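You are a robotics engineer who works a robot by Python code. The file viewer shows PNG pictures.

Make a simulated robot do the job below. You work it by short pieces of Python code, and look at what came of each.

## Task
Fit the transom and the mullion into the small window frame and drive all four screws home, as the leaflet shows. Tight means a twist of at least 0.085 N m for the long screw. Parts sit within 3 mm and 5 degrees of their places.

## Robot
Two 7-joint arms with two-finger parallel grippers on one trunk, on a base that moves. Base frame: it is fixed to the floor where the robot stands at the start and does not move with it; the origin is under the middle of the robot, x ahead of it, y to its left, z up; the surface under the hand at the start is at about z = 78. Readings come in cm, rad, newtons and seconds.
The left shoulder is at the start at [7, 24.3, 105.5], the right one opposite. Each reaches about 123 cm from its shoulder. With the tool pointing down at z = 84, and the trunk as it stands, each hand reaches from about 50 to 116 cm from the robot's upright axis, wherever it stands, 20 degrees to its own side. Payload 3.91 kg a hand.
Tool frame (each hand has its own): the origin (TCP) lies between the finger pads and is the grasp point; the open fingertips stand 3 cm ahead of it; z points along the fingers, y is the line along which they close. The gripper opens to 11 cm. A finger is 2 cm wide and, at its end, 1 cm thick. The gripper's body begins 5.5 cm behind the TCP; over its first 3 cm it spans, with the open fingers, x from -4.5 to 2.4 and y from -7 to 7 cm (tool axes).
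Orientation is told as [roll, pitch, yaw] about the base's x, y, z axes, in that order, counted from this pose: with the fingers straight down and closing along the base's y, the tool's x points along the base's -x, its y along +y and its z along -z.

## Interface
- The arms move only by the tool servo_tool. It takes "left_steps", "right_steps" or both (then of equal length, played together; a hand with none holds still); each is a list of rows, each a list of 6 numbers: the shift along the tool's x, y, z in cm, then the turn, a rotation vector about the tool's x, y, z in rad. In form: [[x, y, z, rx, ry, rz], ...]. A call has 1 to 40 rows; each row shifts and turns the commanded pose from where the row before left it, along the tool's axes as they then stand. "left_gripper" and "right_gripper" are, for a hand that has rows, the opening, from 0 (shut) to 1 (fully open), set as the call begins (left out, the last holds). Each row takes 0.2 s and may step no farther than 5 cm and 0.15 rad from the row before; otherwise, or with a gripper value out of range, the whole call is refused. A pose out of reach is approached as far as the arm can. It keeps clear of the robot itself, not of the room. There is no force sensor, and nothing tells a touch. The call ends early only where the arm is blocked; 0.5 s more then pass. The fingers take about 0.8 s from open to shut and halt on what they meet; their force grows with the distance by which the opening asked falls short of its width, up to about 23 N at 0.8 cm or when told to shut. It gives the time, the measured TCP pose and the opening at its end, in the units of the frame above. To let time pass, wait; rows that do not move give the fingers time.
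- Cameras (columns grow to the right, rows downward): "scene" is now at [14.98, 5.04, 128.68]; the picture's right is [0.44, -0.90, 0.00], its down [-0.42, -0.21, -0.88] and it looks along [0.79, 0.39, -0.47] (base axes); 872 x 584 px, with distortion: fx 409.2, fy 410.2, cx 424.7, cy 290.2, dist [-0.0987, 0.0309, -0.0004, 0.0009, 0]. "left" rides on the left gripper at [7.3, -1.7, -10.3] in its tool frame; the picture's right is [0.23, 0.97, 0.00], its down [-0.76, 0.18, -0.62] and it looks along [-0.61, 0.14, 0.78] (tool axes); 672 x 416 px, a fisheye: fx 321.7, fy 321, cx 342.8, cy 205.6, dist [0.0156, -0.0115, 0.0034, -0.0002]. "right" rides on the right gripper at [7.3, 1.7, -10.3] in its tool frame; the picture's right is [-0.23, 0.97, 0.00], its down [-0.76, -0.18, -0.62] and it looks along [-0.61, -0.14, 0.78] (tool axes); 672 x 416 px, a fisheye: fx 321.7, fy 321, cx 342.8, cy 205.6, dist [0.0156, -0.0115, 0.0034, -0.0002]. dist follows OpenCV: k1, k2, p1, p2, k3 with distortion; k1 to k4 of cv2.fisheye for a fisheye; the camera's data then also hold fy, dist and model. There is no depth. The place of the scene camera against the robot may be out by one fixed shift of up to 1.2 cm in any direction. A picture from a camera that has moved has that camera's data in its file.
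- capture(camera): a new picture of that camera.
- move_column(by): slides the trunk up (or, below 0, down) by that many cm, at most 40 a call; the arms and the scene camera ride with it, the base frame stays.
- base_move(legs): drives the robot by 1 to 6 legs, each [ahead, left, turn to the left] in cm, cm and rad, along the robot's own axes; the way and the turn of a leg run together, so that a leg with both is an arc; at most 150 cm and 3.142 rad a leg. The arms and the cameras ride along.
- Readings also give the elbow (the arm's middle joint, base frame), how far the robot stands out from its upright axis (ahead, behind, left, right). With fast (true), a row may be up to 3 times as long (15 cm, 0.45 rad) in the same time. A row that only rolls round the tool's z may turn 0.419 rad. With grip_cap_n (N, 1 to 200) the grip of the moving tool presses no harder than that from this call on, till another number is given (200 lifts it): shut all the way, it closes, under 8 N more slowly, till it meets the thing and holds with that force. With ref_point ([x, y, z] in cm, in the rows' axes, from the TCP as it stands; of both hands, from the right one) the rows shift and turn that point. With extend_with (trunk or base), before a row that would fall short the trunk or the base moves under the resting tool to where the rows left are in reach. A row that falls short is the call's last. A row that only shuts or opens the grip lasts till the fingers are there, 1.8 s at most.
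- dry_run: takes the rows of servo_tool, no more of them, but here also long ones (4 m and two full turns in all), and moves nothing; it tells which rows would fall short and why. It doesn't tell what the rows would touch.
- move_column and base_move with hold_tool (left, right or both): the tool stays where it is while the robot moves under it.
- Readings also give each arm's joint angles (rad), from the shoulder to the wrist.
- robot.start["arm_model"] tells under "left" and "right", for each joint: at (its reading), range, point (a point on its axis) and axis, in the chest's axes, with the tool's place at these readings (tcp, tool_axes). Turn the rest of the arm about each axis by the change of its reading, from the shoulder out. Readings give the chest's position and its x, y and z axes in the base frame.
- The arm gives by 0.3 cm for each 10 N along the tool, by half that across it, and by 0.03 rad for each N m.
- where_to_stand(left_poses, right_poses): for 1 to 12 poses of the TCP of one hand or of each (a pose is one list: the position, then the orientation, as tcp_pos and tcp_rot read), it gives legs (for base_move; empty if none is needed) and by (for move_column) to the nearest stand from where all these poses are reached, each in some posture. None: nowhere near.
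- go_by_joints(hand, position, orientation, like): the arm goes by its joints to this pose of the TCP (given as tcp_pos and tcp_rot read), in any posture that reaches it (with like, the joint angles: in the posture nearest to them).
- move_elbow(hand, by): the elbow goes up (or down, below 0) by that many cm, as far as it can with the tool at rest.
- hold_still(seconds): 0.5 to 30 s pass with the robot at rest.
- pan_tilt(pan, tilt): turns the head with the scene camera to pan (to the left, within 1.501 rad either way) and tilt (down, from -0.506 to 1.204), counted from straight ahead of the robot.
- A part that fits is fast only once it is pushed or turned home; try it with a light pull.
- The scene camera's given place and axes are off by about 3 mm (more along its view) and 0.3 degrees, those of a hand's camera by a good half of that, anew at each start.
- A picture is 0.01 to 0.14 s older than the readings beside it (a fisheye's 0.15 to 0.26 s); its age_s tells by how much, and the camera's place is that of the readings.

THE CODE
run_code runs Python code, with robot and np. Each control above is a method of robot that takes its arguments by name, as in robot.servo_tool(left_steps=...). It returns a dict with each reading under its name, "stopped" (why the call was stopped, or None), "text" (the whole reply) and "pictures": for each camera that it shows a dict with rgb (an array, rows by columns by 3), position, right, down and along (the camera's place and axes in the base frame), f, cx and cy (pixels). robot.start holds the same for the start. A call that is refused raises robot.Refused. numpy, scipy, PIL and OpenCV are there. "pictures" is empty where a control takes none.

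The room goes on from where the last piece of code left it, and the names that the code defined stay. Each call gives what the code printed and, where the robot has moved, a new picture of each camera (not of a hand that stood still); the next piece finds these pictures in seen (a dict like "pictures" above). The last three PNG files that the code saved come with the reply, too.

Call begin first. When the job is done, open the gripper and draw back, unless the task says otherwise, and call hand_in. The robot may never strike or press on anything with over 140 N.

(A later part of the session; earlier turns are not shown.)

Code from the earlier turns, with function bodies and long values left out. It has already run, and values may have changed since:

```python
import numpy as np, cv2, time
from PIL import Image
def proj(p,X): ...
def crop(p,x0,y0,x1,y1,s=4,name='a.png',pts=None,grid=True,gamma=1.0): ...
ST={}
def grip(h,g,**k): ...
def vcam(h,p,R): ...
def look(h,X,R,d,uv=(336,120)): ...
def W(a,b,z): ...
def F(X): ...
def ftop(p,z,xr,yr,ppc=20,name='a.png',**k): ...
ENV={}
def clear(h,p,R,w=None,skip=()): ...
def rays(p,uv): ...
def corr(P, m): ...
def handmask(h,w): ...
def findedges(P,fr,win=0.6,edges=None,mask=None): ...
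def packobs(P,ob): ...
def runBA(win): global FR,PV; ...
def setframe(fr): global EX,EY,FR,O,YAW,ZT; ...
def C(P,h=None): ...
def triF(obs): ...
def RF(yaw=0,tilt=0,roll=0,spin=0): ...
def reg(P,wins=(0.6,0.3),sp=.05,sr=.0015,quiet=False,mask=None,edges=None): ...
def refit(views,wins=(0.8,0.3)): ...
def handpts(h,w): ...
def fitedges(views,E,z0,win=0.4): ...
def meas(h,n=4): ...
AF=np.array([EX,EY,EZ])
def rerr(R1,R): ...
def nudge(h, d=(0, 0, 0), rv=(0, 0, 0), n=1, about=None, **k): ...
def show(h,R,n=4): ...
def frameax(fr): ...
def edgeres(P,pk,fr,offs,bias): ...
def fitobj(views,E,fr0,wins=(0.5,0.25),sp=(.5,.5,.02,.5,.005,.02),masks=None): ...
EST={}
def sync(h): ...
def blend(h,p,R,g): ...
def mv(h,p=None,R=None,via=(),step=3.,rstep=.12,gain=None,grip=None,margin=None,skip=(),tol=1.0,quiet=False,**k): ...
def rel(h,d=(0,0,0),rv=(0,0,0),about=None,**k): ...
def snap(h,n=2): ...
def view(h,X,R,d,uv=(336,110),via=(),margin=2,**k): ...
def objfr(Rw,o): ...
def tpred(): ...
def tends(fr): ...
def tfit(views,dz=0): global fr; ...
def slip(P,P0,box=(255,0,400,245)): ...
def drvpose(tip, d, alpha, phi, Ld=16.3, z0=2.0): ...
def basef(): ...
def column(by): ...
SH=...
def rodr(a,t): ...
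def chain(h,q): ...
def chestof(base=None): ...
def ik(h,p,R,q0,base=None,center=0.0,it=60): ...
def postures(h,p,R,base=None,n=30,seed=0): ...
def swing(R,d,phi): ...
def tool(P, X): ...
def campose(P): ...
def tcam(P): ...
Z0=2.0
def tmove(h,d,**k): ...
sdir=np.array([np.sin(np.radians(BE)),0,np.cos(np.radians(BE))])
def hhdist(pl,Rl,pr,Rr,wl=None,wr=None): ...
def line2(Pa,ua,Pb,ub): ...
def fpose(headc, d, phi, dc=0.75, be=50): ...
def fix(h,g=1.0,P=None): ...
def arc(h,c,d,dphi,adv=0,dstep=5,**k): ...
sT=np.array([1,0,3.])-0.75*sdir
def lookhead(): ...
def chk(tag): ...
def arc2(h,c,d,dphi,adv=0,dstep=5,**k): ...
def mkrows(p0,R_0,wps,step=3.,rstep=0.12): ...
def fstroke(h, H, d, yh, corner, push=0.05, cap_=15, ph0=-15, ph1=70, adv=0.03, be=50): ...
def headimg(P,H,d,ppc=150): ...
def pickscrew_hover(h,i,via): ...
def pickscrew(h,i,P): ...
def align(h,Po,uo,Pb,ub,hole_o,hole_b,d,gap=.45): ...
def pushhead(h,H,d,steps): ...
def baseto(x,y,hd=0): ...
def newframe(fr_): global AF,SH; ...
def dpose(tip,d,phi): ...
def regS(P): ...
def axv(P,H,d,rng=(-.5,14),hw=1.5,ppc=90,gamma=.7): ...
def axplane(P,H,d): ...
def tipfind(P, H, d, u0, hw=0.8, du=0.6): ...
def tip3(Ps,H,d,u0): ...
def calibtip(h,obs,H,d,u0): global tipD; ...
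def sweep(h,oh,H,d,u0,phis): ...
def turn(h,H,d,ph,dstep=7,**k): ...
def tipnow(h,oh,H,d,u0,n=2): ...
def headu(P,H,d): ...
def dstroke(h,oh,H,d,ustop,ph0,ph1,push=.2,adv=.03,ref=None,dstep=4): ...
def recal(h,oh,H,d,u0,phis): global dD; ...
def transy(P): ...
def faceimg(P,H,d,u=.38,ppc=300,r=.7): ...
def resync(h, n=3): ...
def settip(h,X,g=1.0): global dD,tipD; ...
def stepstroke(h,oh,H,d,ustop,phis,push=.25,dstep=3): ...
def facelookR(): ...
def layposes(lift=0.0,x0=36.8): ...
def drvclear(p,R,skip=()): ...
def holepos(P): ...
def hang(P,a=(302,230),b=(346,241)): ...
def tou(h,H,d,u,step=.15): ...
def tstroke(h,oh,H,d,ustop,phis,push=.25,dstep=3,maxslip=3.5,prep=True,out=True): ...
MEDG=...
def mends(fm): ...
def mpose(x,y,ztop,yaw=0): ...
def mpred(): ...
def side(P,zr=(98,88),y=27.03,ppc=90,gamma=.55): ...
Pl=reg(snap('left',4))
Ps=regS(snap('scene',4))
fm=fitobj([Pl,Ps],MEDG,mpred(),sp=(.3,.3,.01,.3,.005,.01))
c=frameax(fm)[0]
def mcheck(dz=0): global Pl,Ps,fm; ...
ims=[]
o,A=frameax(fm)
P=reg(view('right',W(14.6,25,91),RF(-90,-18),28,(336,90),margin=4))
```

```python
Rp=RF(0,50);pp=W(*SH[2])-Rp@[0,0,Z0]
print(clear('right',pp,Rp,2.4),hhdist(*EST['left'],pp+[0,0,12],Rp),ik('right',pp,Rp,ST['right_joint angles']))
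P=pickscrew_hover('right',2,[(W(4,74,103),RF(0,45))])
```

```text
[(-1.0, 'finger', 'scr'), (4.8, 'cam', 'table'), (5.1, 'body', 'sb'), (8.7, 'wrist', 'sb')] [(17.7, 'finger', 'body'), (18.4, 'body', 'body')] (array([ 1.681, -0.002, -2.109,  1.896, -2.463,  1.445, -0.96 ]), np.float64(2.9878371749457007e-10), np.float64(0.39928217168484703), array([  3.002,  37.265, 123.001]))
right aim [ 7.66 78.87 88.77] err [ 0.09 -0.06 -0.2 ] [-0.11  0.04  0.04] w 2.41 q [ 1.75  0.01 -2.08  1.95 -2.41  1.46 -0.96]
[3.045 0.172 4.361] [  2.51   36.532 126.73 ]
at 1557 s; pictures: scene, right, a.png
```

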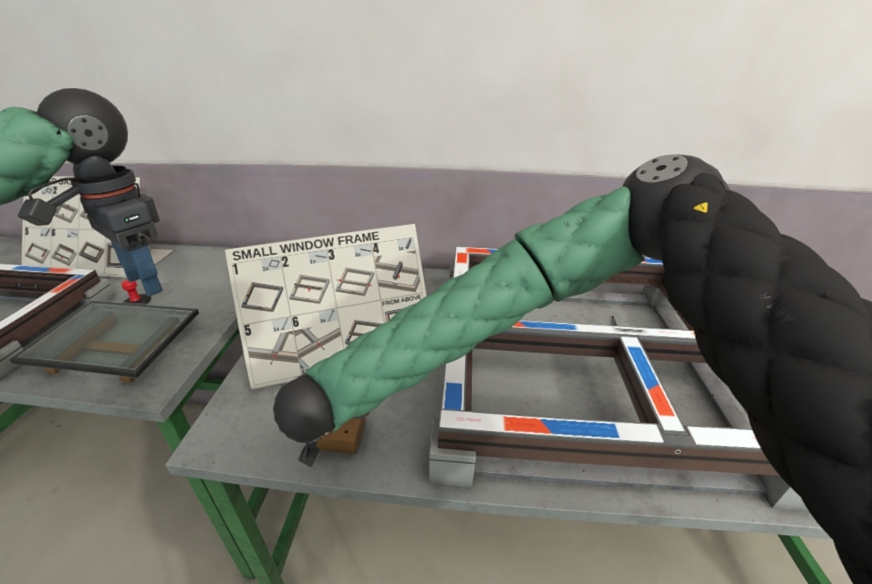

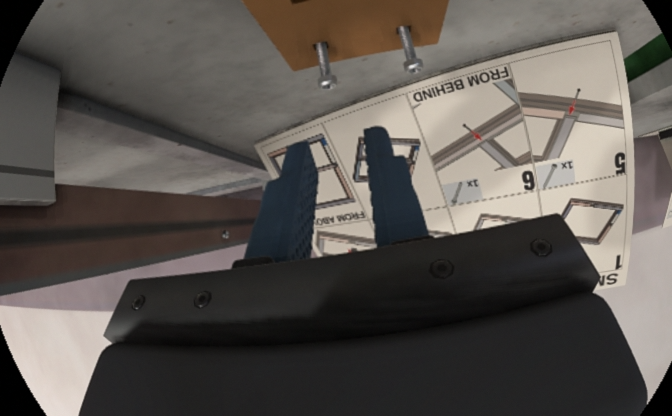

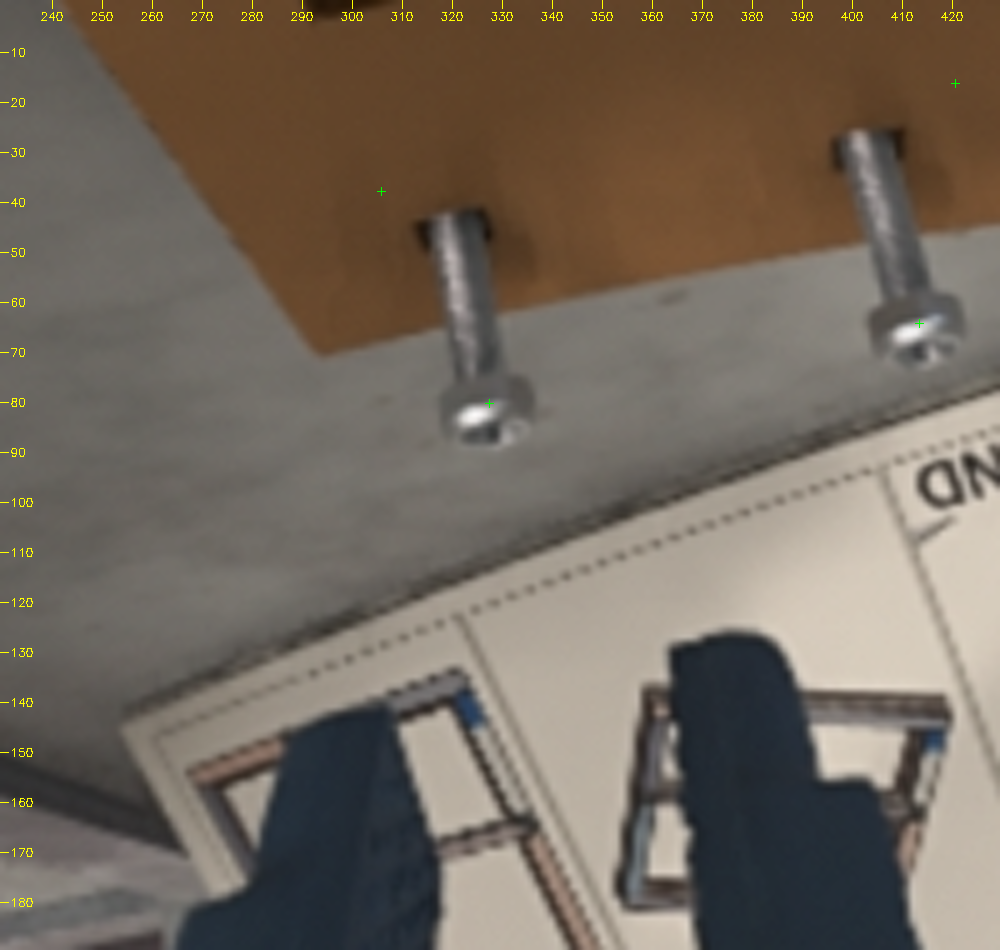

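```python
S2=pickscrew('right',2,P)
```

```text
right aim [ 7.44 79.01 85.48] err [0.18 0.02 0.  ] [ 0.02 -0.1  -0.01] w 2.41 q [ 1.71 -0.   -2.11  1.92 -2.45  1.45 -0.94]
[ 0.022 -0.087 -0.05 ]
right width 0.78
right aim [ 7.44 79.01 86.48] err [ 0.11 -0.1   0.06] [-0.17  0.13 -0.11] w 0.78 q [ 1.72  0.   -2.1   1.93 -2.43  1.45 -0.95]
right aim [ 7.44 79.01 92.48] err [0.06 0.04 0.1 ] [-0.09  0.13 -0.02] w 0.78 q [ 1.79  0.03 -2.04  1.97 -2.36  1.47 -0.99]
0.78
at 1563 s; pictures: scene, right, a.png
```

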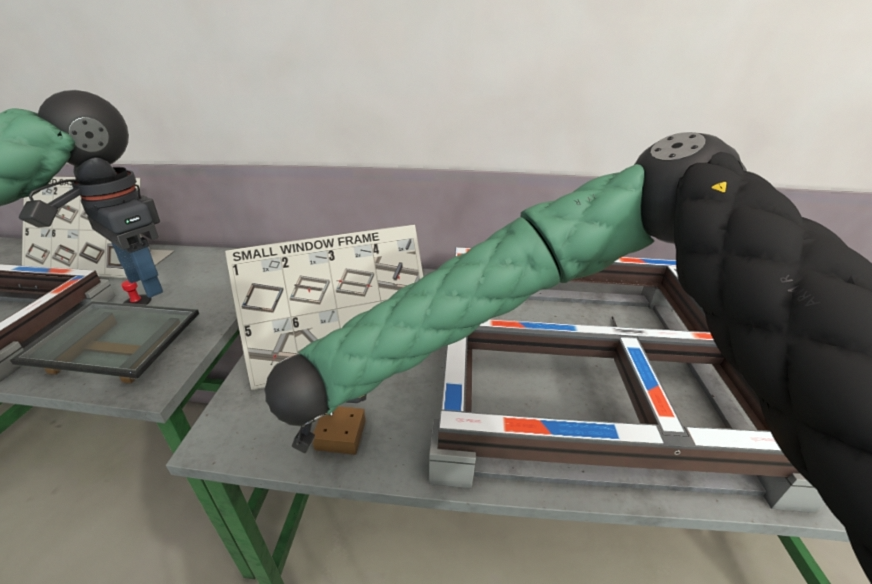

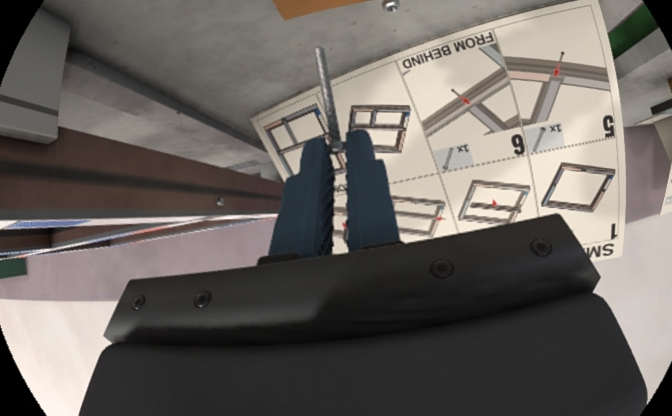

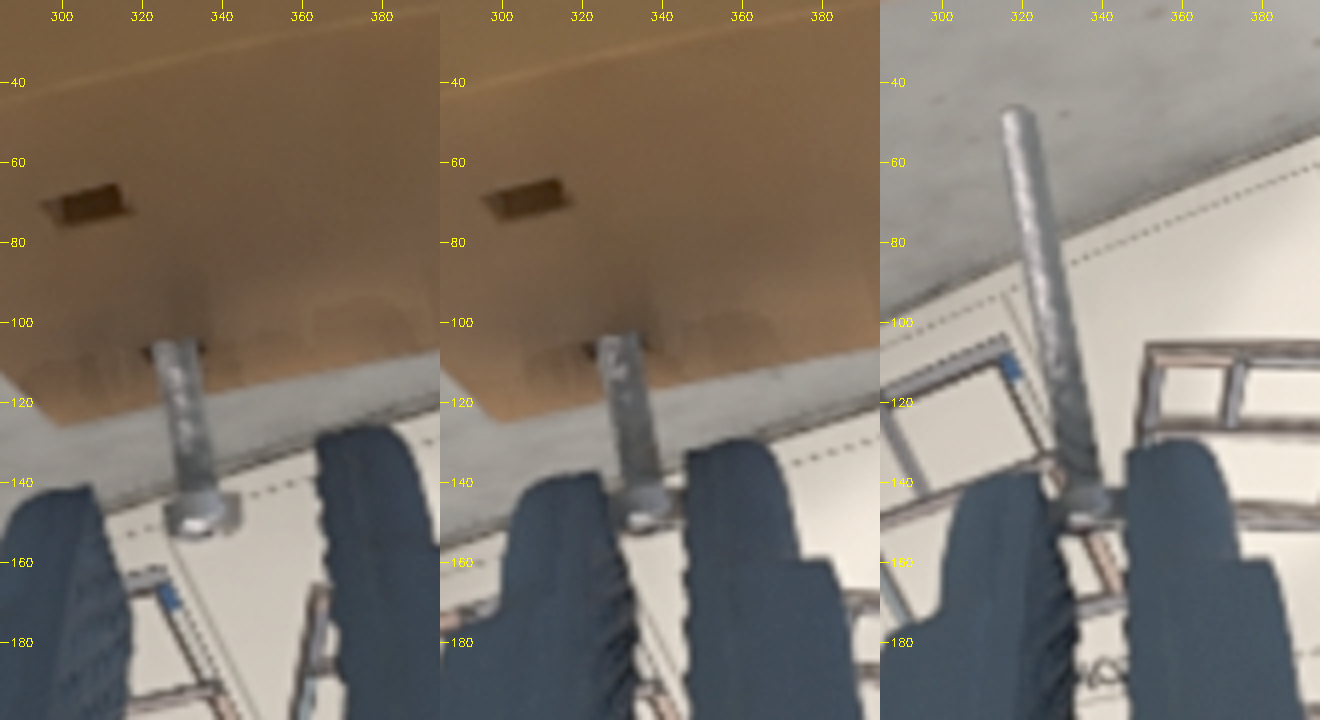

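```python
rel('right',(-4,-10,20),step=2.5,margin=3)
HF=np.array([0,25.02,89.5]);DF=np.array([1.,0,0])
tipD=np.array([16.,0,1.6]);GRIPC=np.array([0,0,1.6]);dD=np.array([1.,0,0])
Rs_=RF(-90,50);OFS=(look('left',W(-1.5,25,89.5),Rs_,27,(336,70)),Rs_)
print('obs side',F(OFS[0]),F(vcam('left',*OFS)['position']),clear('left',*OFS)[0])
Rt_=RF(0,-15);OFT=(look('left',W(*HF),Rt_,23,(336,70)),Rt_)
print('obs top',F(OFT[0]),F(vcam('left',*OFT)['position']),clear('left',*OFT)[0])
for base in[(-72,40,0,119),(-78,45,0,119),(-75,55,0,119)]:
    print(base)
    for nm,fnn in(('f',lambda ph:fpose(HF-DF*1,DF,ph)),('d',lambda ph:dpose(HF,DF,ph))):
        q=np.array([1.8,.3,-2,1.8,-1.4,1.1,1.5])
        for ph in(0,-30,-60,0,40,70):
            p,R=fnn(ph);q,e,m,el=ik('right',p,R,q,base,center=.2);print('  ',nm,ph,q.round(2),round(e,2),round(m,2),el.round(0),clear('right',p,R,2)[0],hhdist(*OFS,p,R)[0][0],hhdist(*OFT,p,R)[0][0])
    for o in(OFS,OFT): q,e,m,el=ik('left',*o,[1.4,1.2,-1.4,2,2,-1,-.8],base,center=.2);print('   obs',q.round(2),round(e,2),round(m,2),el.round(0))
```

```text
right aim [  3.44  69.01 112.48] err [ 0.04 -0.09  0.05] [-0.09  0.13 -0.02] w 0.78 q [ 2.05  0.28 -1.85  2.23 -2.11  1.52 -1.12]
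obs side [ -0.721  36.746 100.092] [ -2.505  49.341 101.141] (6.3, 'finger', 'near')
obs top [  4.597  25.948 100.625] [  0.224  24.164 112.483] (6.4, 'finger', 'mul')
(-72, 40, 0, 119)
   f 0 [ 1.42  0.85 -1.7   2.22 -2.5   1.35  1.51] 0.0 0.3 [-28. -23. 113.] (0.3, 'finger', 'near') 3.4 2.8
   f -30 [ 1.74  0.59 -2.1   2.16 -2.4   1.63  1.51] 0.0 0.36 [-19. -12. 125.] (0.2, 'finger', 'near') 1.5 4.9
   f -60 [ 1.9   0.25 -2.41  2.07 -2.22  1.81  1.48] 0.0 0.15 [-15.   4. 134.] (0.2, 'finger', 'near') -2.7 7.4
   f 0 [ 1.42  0.85 -1.7   2.22 -2.5   1.36  1.51] 0.0 0.3 [-28. -23. 113.] (0.3, 'finger', 'near') 3.4 2.8
   f 40 [ 0.7   0.95 -0.93  2.21 -2.44  0.89  1.44] 0.0 0.3 [-42. -27.  95.] (0.2, 'finger', 'near') 8.4 7.5
   f 70 [ 0.24  0.74 -0.43  2.15 -2.12  0.63  1.16] 0.0 0.37 [-53. -20.  80.] (0.3, 'finger', 'near') 11.1 7.6
   d 0 [ 1.54  0.86 -1.74  2.26 -1.71  1.44  1.41] 0.0 0.26 [-28. -23. 117.] (10.6, 'cam', 'near') 8.1 6.8
   d -30 [ 1.81  0.54 -2.1   2.18 -1.61  1.65  1.59] 0.0 0.33 [-19. -10. 129.] (9.9, 'cam', 'near') 2.4 8.0
   d -60 [ 1.93  0.18 -2.39  2.06 -1.42  1.8   1.67] 0.0 0.18 [-15.   8. 136.] (6.8, 'cam', 'near') 0.0 8.9
   d 0 [ 1.54  0.86 -1.74  2.26 -1.71  1.44  1.41] 0.0 0.26 [-28. -23. 117.] (10.6, 'cam', 'near') 8.1 6.8
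   d 40 [ 1.11  1.11 -1.36  2.25 -1.49  0.93  1.  ] 0.0 0.26 [-41. -32. 108.] (7.4, 'cam', 'near') 12.8 9.4
   d 70 [ 0.76  1.16 -1.13  2.17 -0.89  0.66  0.33] 0.0 0.35 [-47. -33. 102.] (4.6, 'cam', 'near') 15.1 12.4
   obs [ 1.15  0.66 -1.18  1.9   1.69 -0.99 -0.5 ] 0.0 0.61 [-24.  94. 103.]
   obs [ 1.63  0.2  -1.66  1.41  1.89 -1.6   1.19] 0.0 0.41 [-12.  71. 122.]
(-78, 45, 0, 119)
   f 0 [ 1.39  0.91 -1.64  2.1  -2.46  1.25  1.37] 0.0 0.41 [-36. -20. 112.] (0.3, 'finger', 'near') 3.4 2.8
   f -30 [ 1.67  0.69 -2.02  2.06 -2.47  1.56  1.33] 0.0 0.4 [-28. -12. 122.] (0.2, 'finger', 'near') 1.5 4.9
   f -60 [ 1.84  0.4  -2.36  1.98 -2.38  1.78  1.3 ] 0.0 0.21 [-22.   2. 130.] (0.2, 'finger', 'near') -2.7 7.4
   f 0 [ 1.38  0.91 -1.63  2.1  -2.46  1.25  1.36] 0.0 0.4 [-36. -20. 112.] (0.3, 'finger', 'near') 3.4 2.8
   f 40 [ 0.84  1.02 -1.04  2.08 -2.29  0.75  1.35] 0.0 0.44 [-47. -24.  99.] (0.2, 'finger', 'near') 8.4 7.5
   f 70 [ 0.53  0.98 -0.76  2.01 -1.92  0.36  1.16] 0.0 0.51 [-53. -23.  92.] (0.3, 'finger', 'near') 11.1 7.6
   d 0 [ 1.53  0.92 -1.71  2.14 -1.69  1.44  1.23] 0.0 0.37 [-36. -20. 117.] (10.6, 'cam', 'near') 8.1 6.8
   d -30 [ 1.79  0.64 -2.08  2.09 -1.68  1.68  1.42] 0.0 0.33 [-27.  -9. 127.] (9.9, 'cam', 'near') 2.4 8.0
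   d -60 [ 1.92  0.29 -2.4   1.99 -1.54  1.84  1.53] 0.0 0.17 [-21.   7. 135.] (6.8, 'cam', 'near') 0.0 8.9
   d 0 [ 1.53  0.92 -1.71  2.14 -1.69  1.44  1.23] 0.0 0.37 [-36. -20. 117.] (10.6, 'cam', 'near') 8.1 6.8
   d 40 [ 1.13  1.13 -1.34  2.11 -1.35  0.97  0.81] 0.0 0.41 [-47. -27. 108.] (7.4, 'cam', 'near') 12.8 9.4
   d 70 [ 0.8   1.16 -1.11  2.02 -0.77  0.78  0.22] 0.0 0.5 [-53. -28. 103.] (4.6, 'cam', 'near') 15.1 12.4
   obs [ 1.17  0.52 -1.17  1.72  1.68 -1.03 -0.55] 0.0 0.79 [-26.  93. 102.]
   obs [ 1.6   0.05 -1.64  1.13  1.87 -1.65  1.08] 0.0 0.36 [-17.  68. 121.]
(-75, 55, 0, 119)
   f 0 [ 1.28  1.11 -1.53  2.17 -2.45  1.17  1.23] 0.0 0.35 [-42. -17. 111.] (0.3, 'finger', 'near') 3.4 2.8
   f -30 [ 1.55  0.94 -1.89  2.16 -2.59  1.55  1.17] 0.0 0.28 [-34. -11. 117.] (0.2, 'finger', 'near') 1.5 4.9
   f -60 [ 1.81  0.65 -2.34  2.1  -2.57  1.81  1.2 ] 0.0 0.2 [-25.  -0. 127.] (0.2, 'finger', 'near') -2.7 7.4
   f 0 [ 1.26  1.11 -1.5   2.17 -2.45  1.18  1.22] 0.0 0.35 [-43. -17. 111.] (0.3, 'finger', 'near') 3.4 2.8
   f 40 [ 0.85  1.23 -1.1   2.1  -2.12  0.58  1.23] 0.0 0.41 [-52. -20. 106.] (0.2, 'finger', 'near') 8.4 7.5
   f 70 [ 0.68  1.25 -1.02  2.01 -1.08  0.16  0.46] 0.0 0.5 [-54. -20. 104.] (0.3, 'finger', 'near') 11.1 7.6
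   d 0 [ 1.47  1.13 -1.65  2.21 -1.71  1.46  1.08] 0.0 0.31 [-42. -17. 116.] (10.6, 'cam', 'near') 8.1 6.8
   d -30 [ 1.75  0.88 -2.05  2.19 -1.8   1.74  1.32] 0.0 0.27 [-32.  -9. 124.] (9.9, 'cam', 'near') 2.4 8.0
   d -60 [ 1.93  0.5  -2.44  2.12 -1.7   1.88  1.52] 0.0 0.13 [-22.   6. 134.] (6.8, 'cam', 'near') 0.0 8.9
   d 0 [ 1.46  1.13 -1.65  2.21 -1.71  1.46  1.08] 0.0 0.31 [-43. -17. 116.] (10.6, 'cam', 'near') 8.1 6.8
   d 40 [ 1.08  1.32 -1.31  2.12 -1.22  1.    0.6 ] 0.0 0.4 [-53. -21. 112.] (7.4, 'cam', 'near') 12.8 9.4
   d 70 [ 0.78  1.34 -1.14  2.   -0.57  0.87 -0.  ] 0.0 0.51 [-56. -21. 109.] (4.6, 'cam', 'near') 15.1 12.4
   obs [ 1.21  0.39 -1.24  1.72  1.58 -0.97 -0.4 ] 0.0 0.79 [-20.  96. 103.]
   obs [ 1.59 -0.11 -1.61  1.02  1.85 -1.65  1.13] 0.0 0.3 [-15.  69. 120.]
at 1565 s; pictures: scene, right
```

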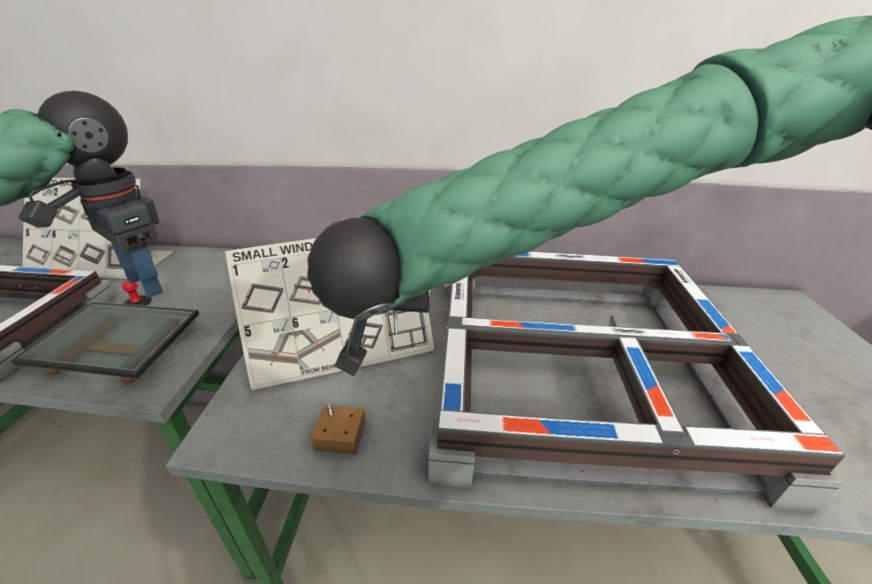

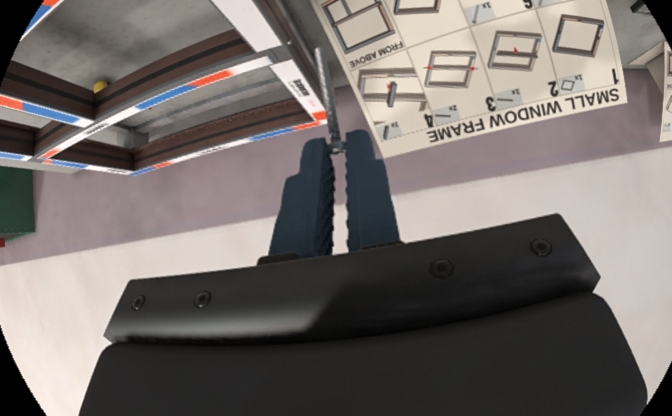

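```python
mv('left',W(8,95,116),RF(-30,0),margin=5)
baseto(-78,45)
p0=EST['right'][0];p1=W(-8,2,108)
mv('right',p1,RF(-180,-20),via=[(W(-12,35,112),RF(0,15)),(W(-10,24,112),RF(-45,5)),(W(-8,14,111),RF(-90,0)),(W(-8,6,110),RF(-135,-10))],margin=6,rstep=.11)
print(ST['right_grip_width'])
R=RF(-10,45);p=look('left',W(*HF),R,18,(336,70));print(F(p),clear('left',p,R)[0],hhdist(p,R,*EST['right']))
mv('left',p,R,via=[(W(-8,55,110),RF(-20,25))],margin=3)
HA=reg(snap('left',3))
R=RF(-50,40);HB=reg(view('left',W(*HF),R,19,(336,70),margin=3))
Image.fromarray(np.hstack([faceimg(q,HF,DF,0,400,.8) for q in(HA,HB)])).save('a.png')
```

```text
left aim [  8.  95. 116.] err [ 0.03 -0.06  0.02] [ 0.16  0.04 -0.13] w 5.49 q [ 1.78  1.15 -1.49  2.02  1.76 -1.78  0.36]
base [-78.242  44.621   0.404] L [-12.24   81.667 116.25 ] R [-16.808  55.6   112.62 ]
right aim [ -8.   2. 108.] err [ 0.09 -0.04 -0.04] [-0.05 -0.11  0.07] w 0.78 q [ 2.09  1.27 -2.03  2.08 -1.68  1.29  0.81]
0.78
[-2.794 26.644 96.503] (2.7, 'finger', 'near') [(14.8, 'body', 'body'), (15.3, 'wrist', 'body')]
Traceback (most recent call last):
  File "code130", line 8, in <module>
    mv('left',p,R,via=[(W(-8,55,110),RF(-20,25))],margin=3)
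    ~~^^^^^^^^^^^^^^^^^^^^^^^^^^^^^^^^^^^^^^^^^^^^^^^^^^^^^
RuntimeError: clearance (2.7, 'finger', 'near')
at 1579 s; pictures: scene, right, left
```

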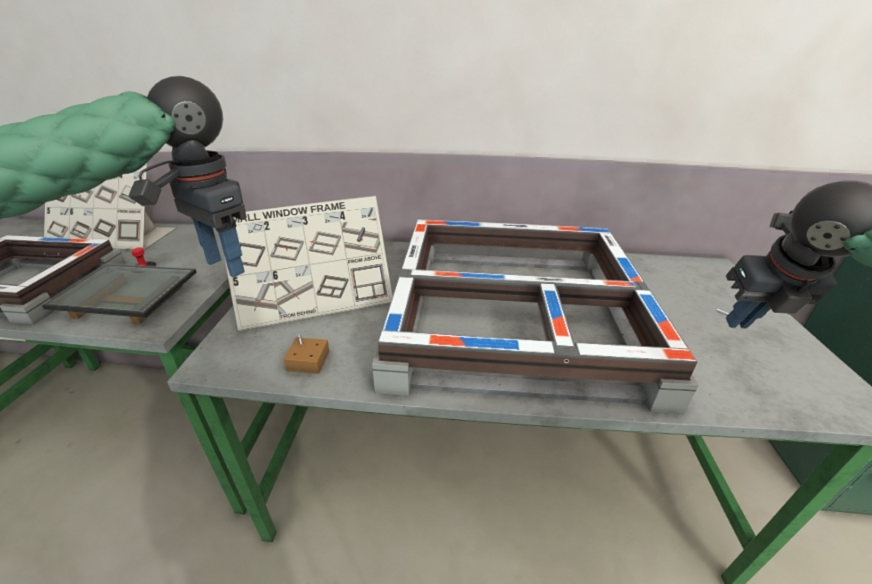

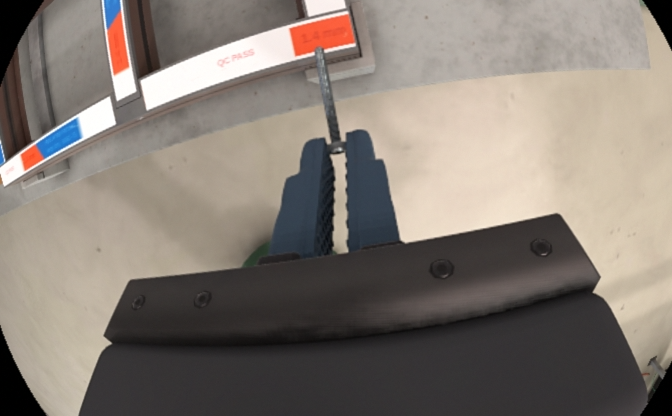

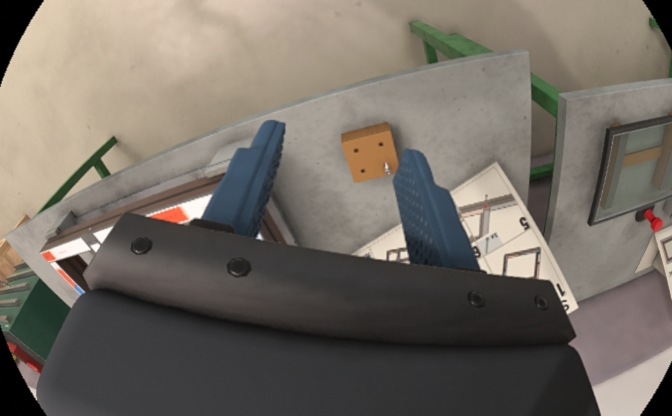

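```python
R=RF(-10,45);p=look('left',W(*HF),R,20,(336,70));print(F(p),clear('left',p,R)[0])
mv('left',p,R,via=[(W(-10,55,110),RF(-20,25)),(p+[0,0,5],R)],margin=3)
HA=reg(snap('left',3))
R=RF(-50,40);HB=reg(view('left',W(*HF),R,21,(336,70),margin=3))
Image.fromarray(np.hstack([faceimg(q,HF,DF,0,400,.8) for q in(HA,HB)])).save('a.png')
```

```text
[-4.502 26.869 97.519] (4.4, 'finger', 'near')
left aim [-4.5  26.87 97.52] err [ 0.17  0.38 -0.08] [ 0.17  0.05 -0.09] w 5.49 q [ 1.54  0.26 -1.68  1.91  0.7  -1.43  1.58]
reg n 64 med 0.06 shift F [-0.02 -0.05 -0.02] turn [ 0.05  0.03 -0.04]
left aim [-2.35 29.38 98.48] err [0.21 0.09 0.03] [-0.19  0.07  0.18] w 5.49 q [ 1.59  0.42 -1.7   1.88  1.06 -0.89  0.79]
reg n 35 med 0.07 shift F [-0.01 -0.07 -0.15] turn [-0.    0.08 -0.08]
at 1587 s; pictures: scene, left, a.png
```

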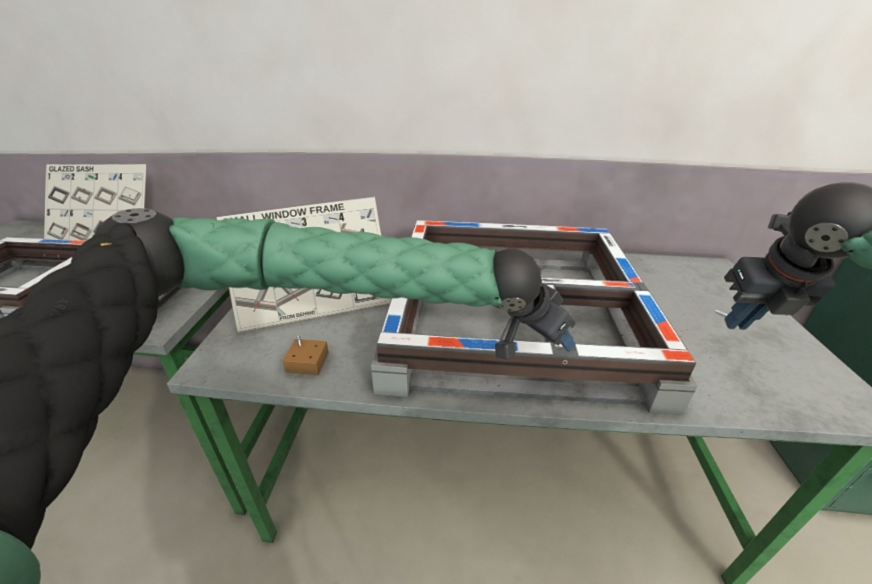

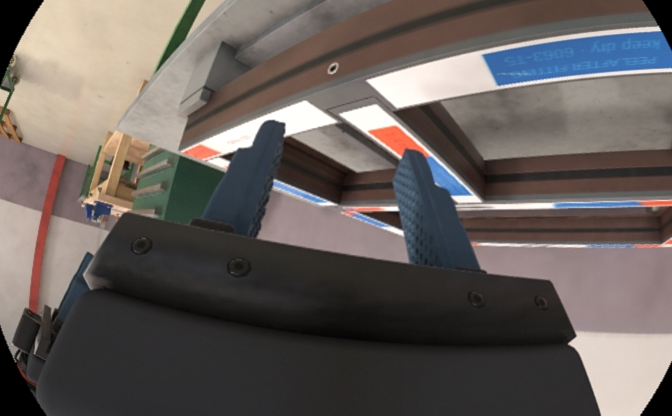

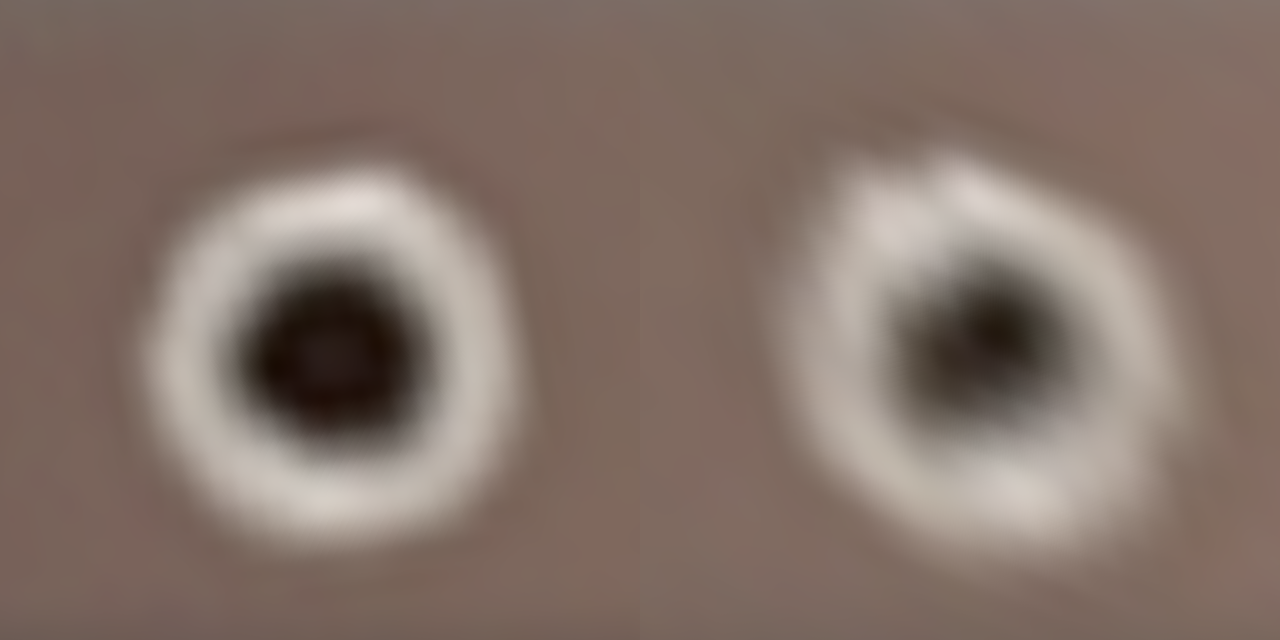

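```python
HF=np.array([0,24.99,89.43])
Rs_=RF(-75,55);OFS=(look('left',W(-1.5,25,89.5),Rs_,28,(336,70)),Rs_)
print('obs side',F(OFS[0]),F(vcam('left',*OFS)['position']),clear('left',*OFS)[0])
for u in(7,3,1):
    for ph in(-20,0,10): print(u,ph,hhdist(*OFS,*fpose(HF-DF*u,DF,ph),wr=1)[0],end='; ')
mv('left',*OFS,via=[(W(-5,35,102),RF(-60,45))],margin=3)
pw,Rw=fpose(HF-DF*7.3,DF,5)
mv('right',pw,Rw,via=[(W(-12,14,100),RF(-180,-35)),(pw+AF.T@[-2,-1,3],Rw)],margin=3,step=2,rstep=.08)
Po=reg(snap('right',3));Pb=reg(snap('left',3))
p,R=campose(Po);pts=[p+R@sT,p+R@(sT+5*sdir),W(*HF)]
def both(Po,Pb,pts,s=8):
    out=[]
    for P in(Po,Pb):
        u=proj(P,pts);c=(u.min(0)+u.max(0))/2;print(u.round(1).tolist())
        w=(30,70) if P is Po else (55,45)
        x0=int(max(0,c[0]-w[0]));y0=int(max(0,c[1]-w[1]));out.append(crop(P,x0,y0,x0+2*w[0],y0+2*w[1],s,None,gamma=.7))
    hh=max(o.shape[0] for o in out);Image.fromarray(np.hstack([np.pad(o,((0,hh-o.shape[0]),(0,0),(0,0))) for o in out])).save('a.png')
both(Po,Pb,pts)
```

```text
obs side [-4.293 38.29  99.379] [-9.287 50.036 99.326] (5.8, 'finger', 'near')
7 -20 (4.2, 'finger', 'body'); 7 0 (5.3, 'finger', 'body'); 7 10 (6.2, 'finger', 'body'); 3 -20 (0.8, 'finger', 'body'); 3 0 (3.7, 'finger', 'body'); 3 10 (5.1, 'finger', 'body'); 1 -20 (0.3, 'finger', 'body'); 1 0 (3.7, 'finger', 'body'); 1 10 (5.1, 'finger', 'body'); left aim [-4.29 38.29 99.38] err [-0.13  0.03  0.  ] [-0.    0.2   0.01] w 5.49 q [ 1.55  0.67 -1.71  1.95  1.53 -0.48 -0.05]
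right aim [-9.24 24.85 91.08] err [0.05 0.15 0.02] [0.29 0.15 0.1 ] w 0.78 q [ 1.71  0.95 -2.05  2.27 -2.51  1.1   1.68]
reg n 17 med 0.04 shift F [0.02 0.1  0.04] turn [ 0.02  0.05 -0.07]
reg n 43 med 0.06 shift F [-0.07 -0.08 -0.08] turn [-0.06  0.06 -0.18]
[[336.3, 147.3], [319.2, 51.0], [313.5, 14.1]]
[[269.0, 50.2], [326.7, 66.9], [350.8, 75.7]]
at 1594 s; pictures: scene, right, left, a.png
```

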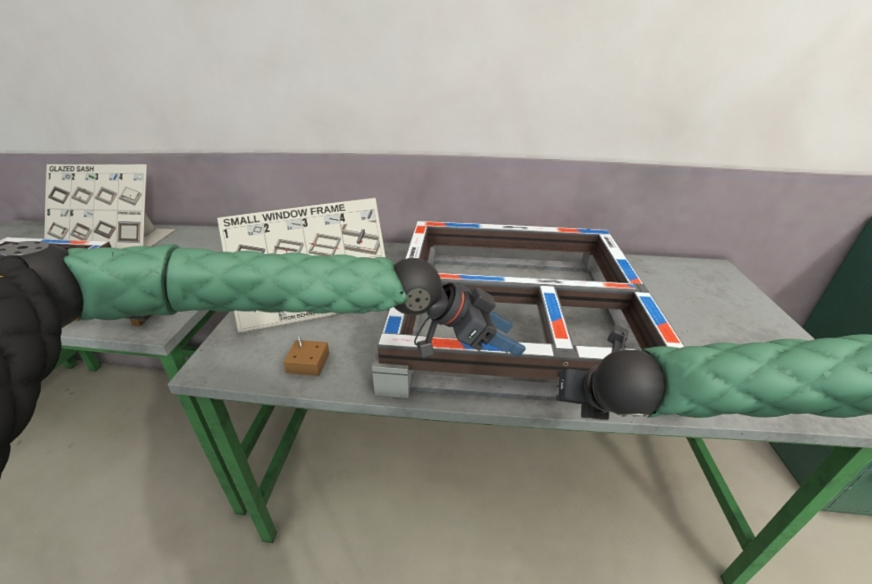

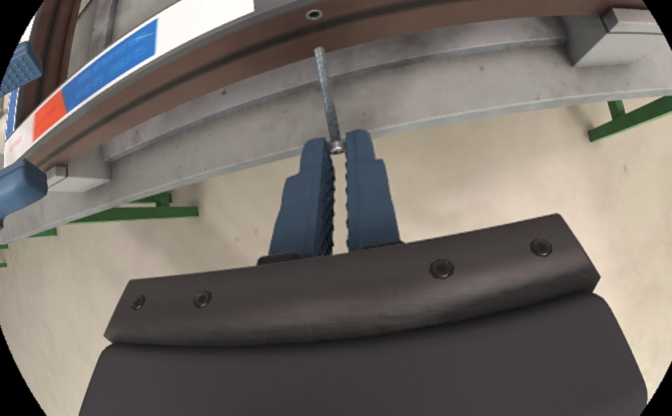

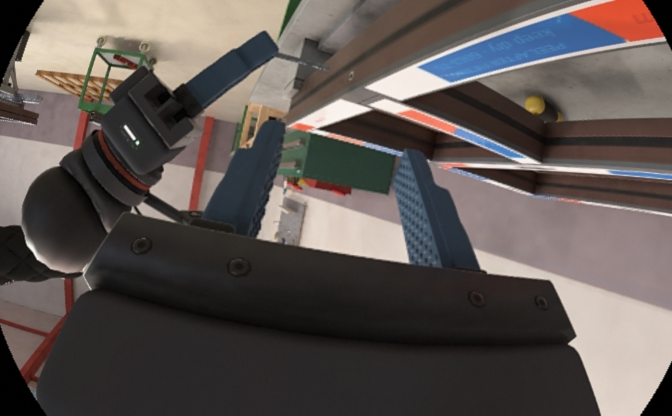

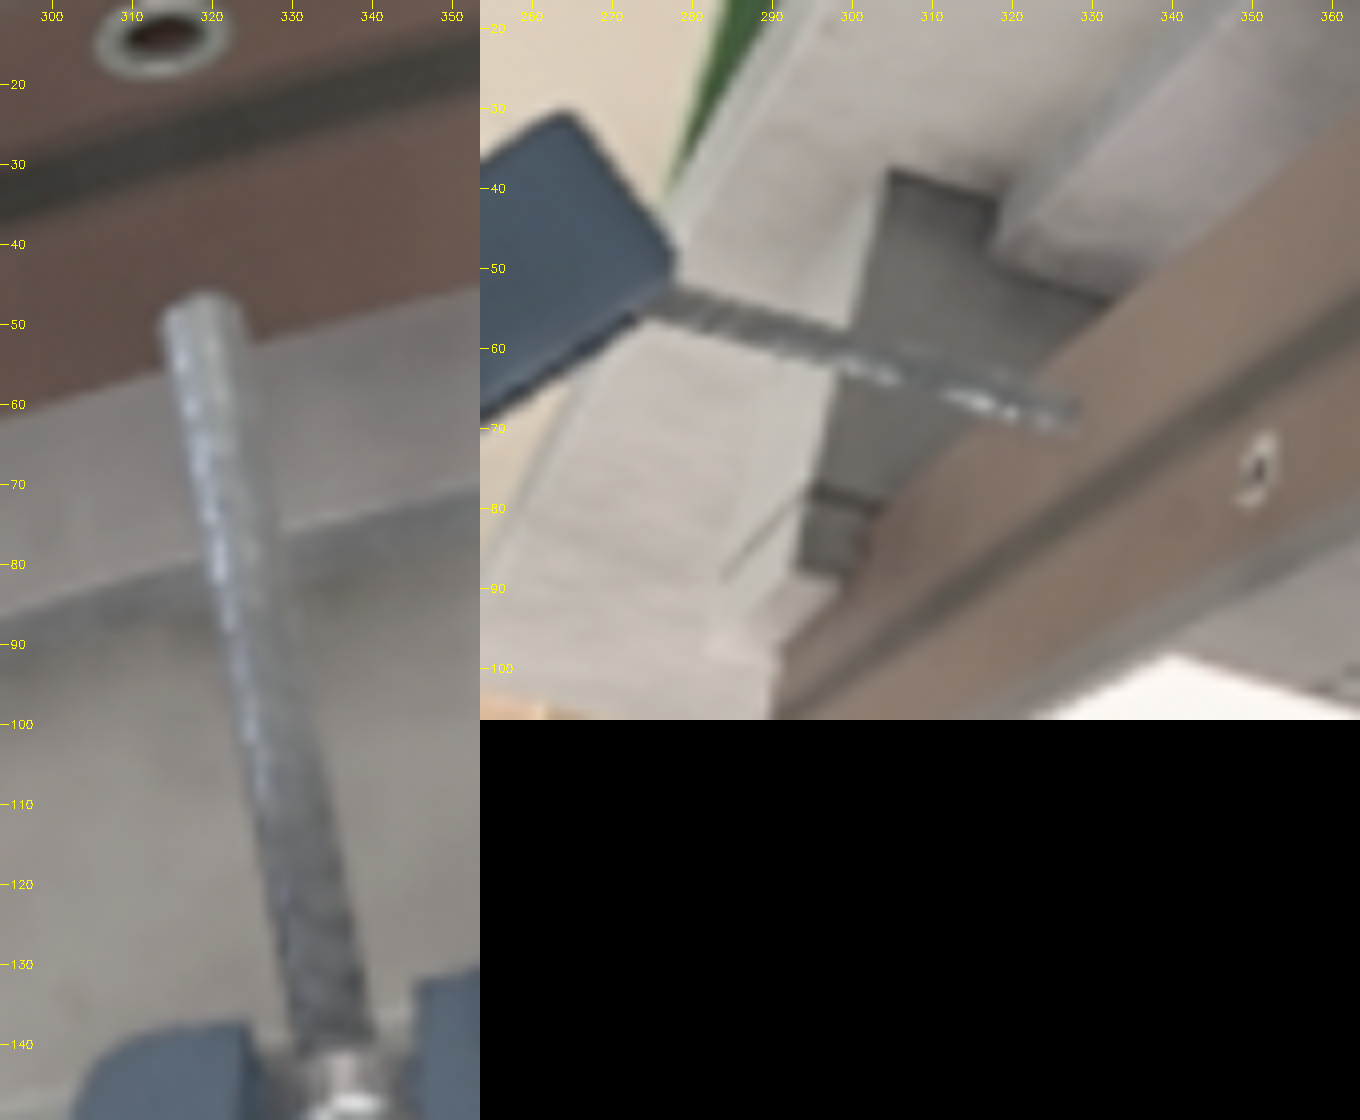

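```python
hole,tipT,dT=align('right',Po,[(318.8,47.7),(334.6,134.6)],Pb,[(328.3,68.4),(281.1,55.1)],(313.8,13.9),(350.7,75.3),DF)
Po=reg(snap('right',3));Pb=reg(snap('left',3))
p,R=campose(Po);pts=[p+R@sT,p+R@tipT,W(*HF)]
def holeview(Po,Pb,H,d):
    Image.fromarray(np.vstack([np.ascontiguousarray(cv2.line(axv(q,H,d,(-1,6),.8,180,.7),(0,144),(1260,144),(0,255,0),1)) for q in(Po,Pb)])).save('a.png')
holeview(Po,Pb,HF,DF)
```

```text
[ 0.002 24.975 89.408] [array([0.1, 0.3]), array([0.1, 0.2])]
tip [-2.135 25.022 89.449] dir [ 1.     0.007 -0.01 ]
tool [4.417 0.021 5.763] [ 0.759 -0.004  0.651]
shift [ 1.687 -0.046 -0.041] turn [ 0.    -0.553 -0.405]
right aim [-7.55 24.92 90.98] err [ 0.04 -0.15 -0.04] [ 0.   -0.05 -0.19] w 0.78 q [ 1.72  0.93 -2.05  2.24 -2.51  1.09  1.68]
reg n 22 med 0.04 shift F [-0.   -0.07  0.02] turn [ 0.    0.12 -0.07]
reg n 43 med 0.05 shift F [-0.07 -0.08 -0.08] turn [-0.06  0.05 -0.18]
at 1596 s; pictures: scene, right, a.png
```

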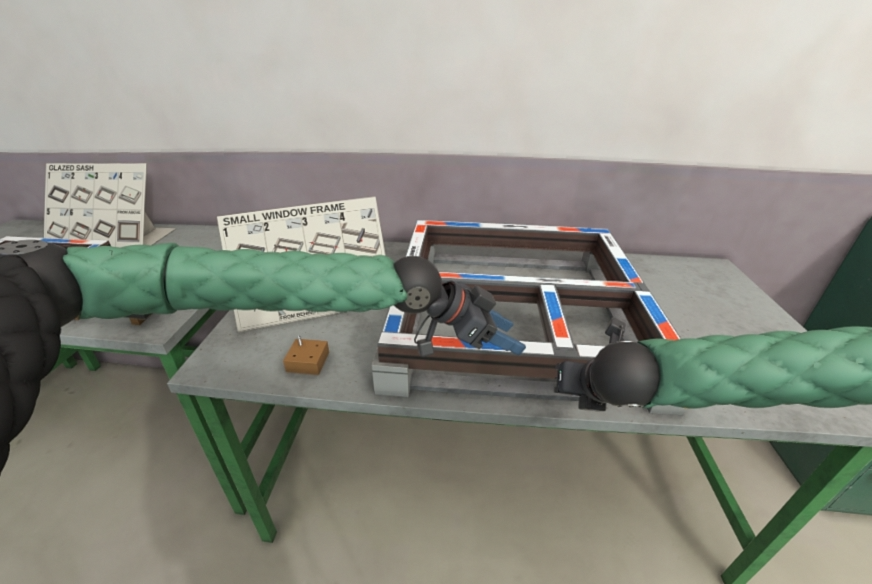

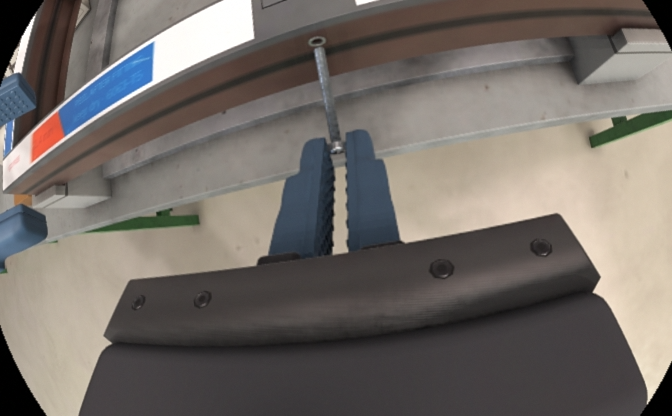

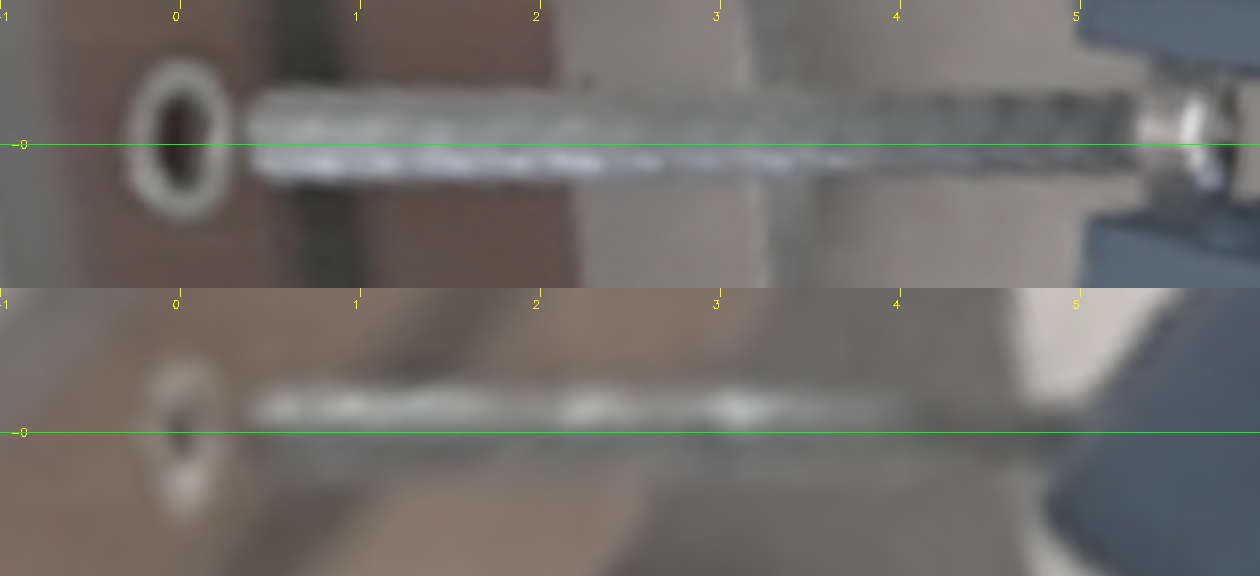

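```python
def pushin(h,oh,H,d,steps,P0):
    ims=[]
    for s in steps:
        rel(h,d*s,step=.25,quiet=True)
        Po=reg(snap(h,2),quiet=True);p,R=campose(Po);c=F(p+R@[1,0,3])-H;a=F(EST[h][0]+EST[h][1]@[1,0,3])-H
        sl=slip(Po,P0,[(337,146)] if h=='right' else [(349,146)])[0]
        print('corner',c.round(2),'aim',a.round(2),'slip',sl,'w',ST[h+'_grip_width'])
        ims.append(axv(Po,H,d,(-1,6),.7,130,.7))
        if np.abs(sl).max()>2.5: print('slid');break
    Image.fromarray(np.vstack(ims)).save('a.png')
pushin('right','left',HF,DF,(.9,1.4,1.4,.6),Po)
```

```text
corner [-3.87 -0.01 -0.1 ] aim [-3.94  0.07 -0.08] slip [-0.02 -0.03] w 0.78
corner [-2.48  0.   -0.21] aim [-2.54  0.07 -0.08] slip [-0.01 -0.01] w 0.78
corner [-1.08  0.04 -0.24] aim [-1.14  0.07 -0.08] slip [-0.02  0.03] w 0.78
corner [-0.51  0.11 -0.13] aim [-0.54  0.07 -0.08] slip [-0.06  0.06] w 0.78
at 1603 s; pictures: scene, right, a.png
```

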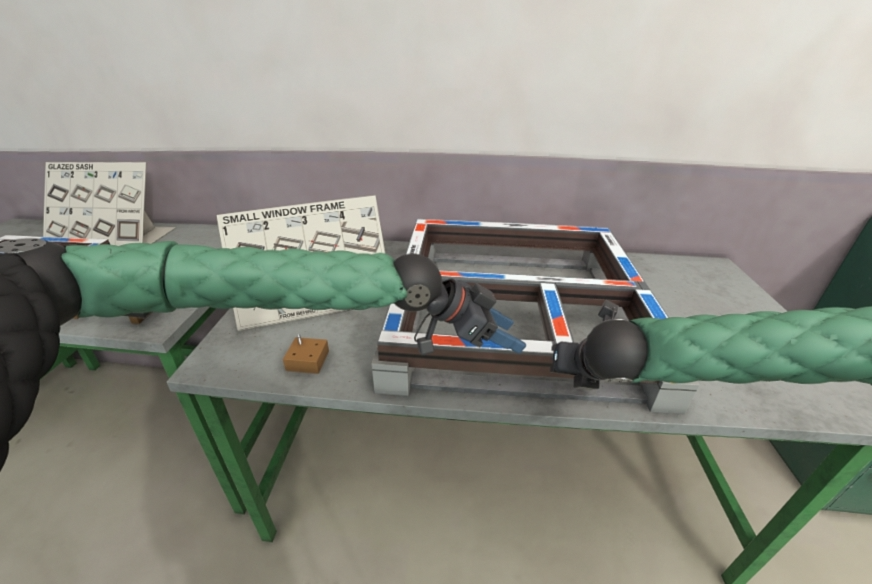

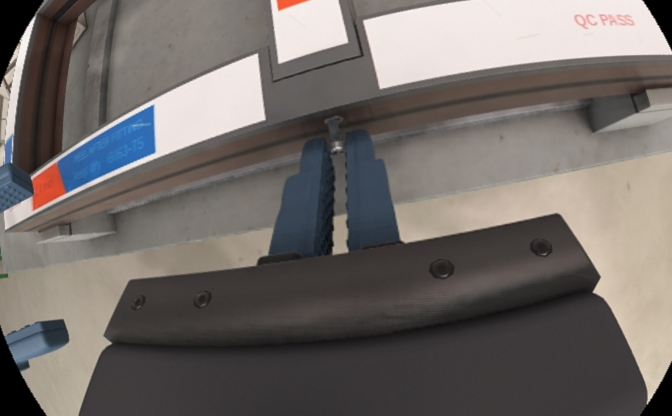

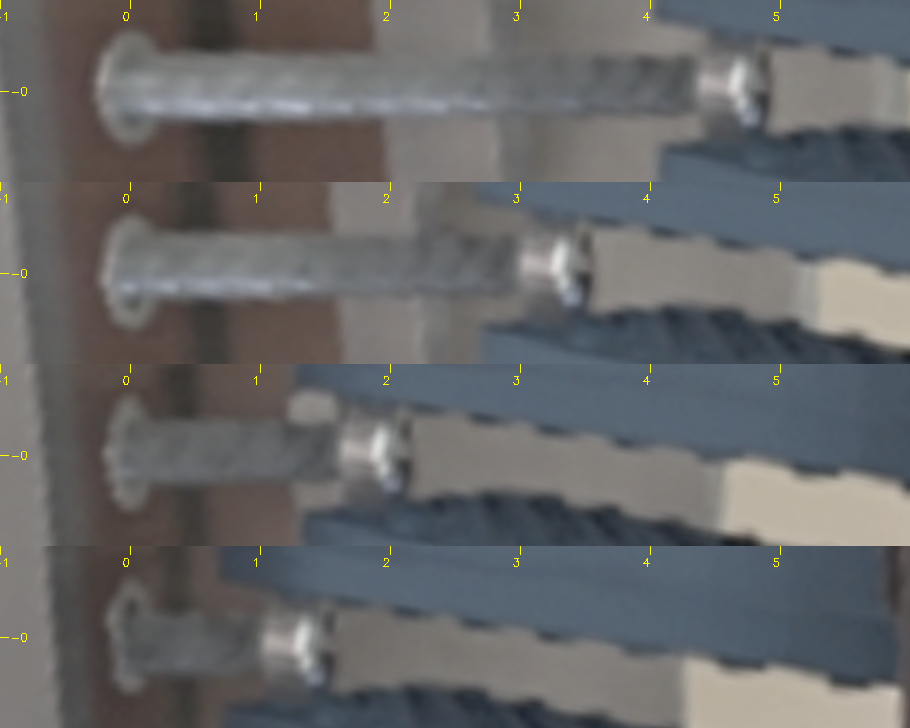

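```python
rel('right',(0,-.06,0),quiet=True)
pushin('right','left',HF,DF,(.22,.18),Po)
grip('right',.16);rel('right',-DF*1.6,step=.4,quiet=True)
P=reg(snap('right',3),quiet=True);ims=[headimg(P,HF,DF)]
grip('right',0.0,grip_cap_n=8)
p,R=fpose(HF-DF*1.5,DF,5,0.0);mv('right',p,R,gain=0,quiet=True,step=.4)
pushhead('right',HF,DF,(0,.3,.2,.15,.1))
Image.fromarray(np.vstack([np.hstack(ims[:3]),np.hstack(ims[3:6])])).save('b.png')
```

```text
corner [-0.17  0.03 -0.16] aim [-0.32  0.01 -0.08] slip [-0.12  0.05] w 0.78
corner [-0.12 -0.02 -0.17] aim [-0.14  0.01 -0.08] slip [-0.17  0.04] w 0.78
right width 1.81
right width 0.03
36 corner [-1.4   0.03 -0.15] aim [-1.5  0.   0. ]
36 corner [-1.11  0.   -0.13] aim [-1.2  0.   0. ]
37 corner [-0.95  0.02 -0.12] aim [-1.  0.  0.]
36 corner [-0.89  0.02 -0.09] aim [-0.85  0.    0.  ]
36 corner [-0.86  0.02 -0.07] aim [-0.75  0.    0.  ]
at 1615 s; pictures: scene, right, a.png, b.png
```

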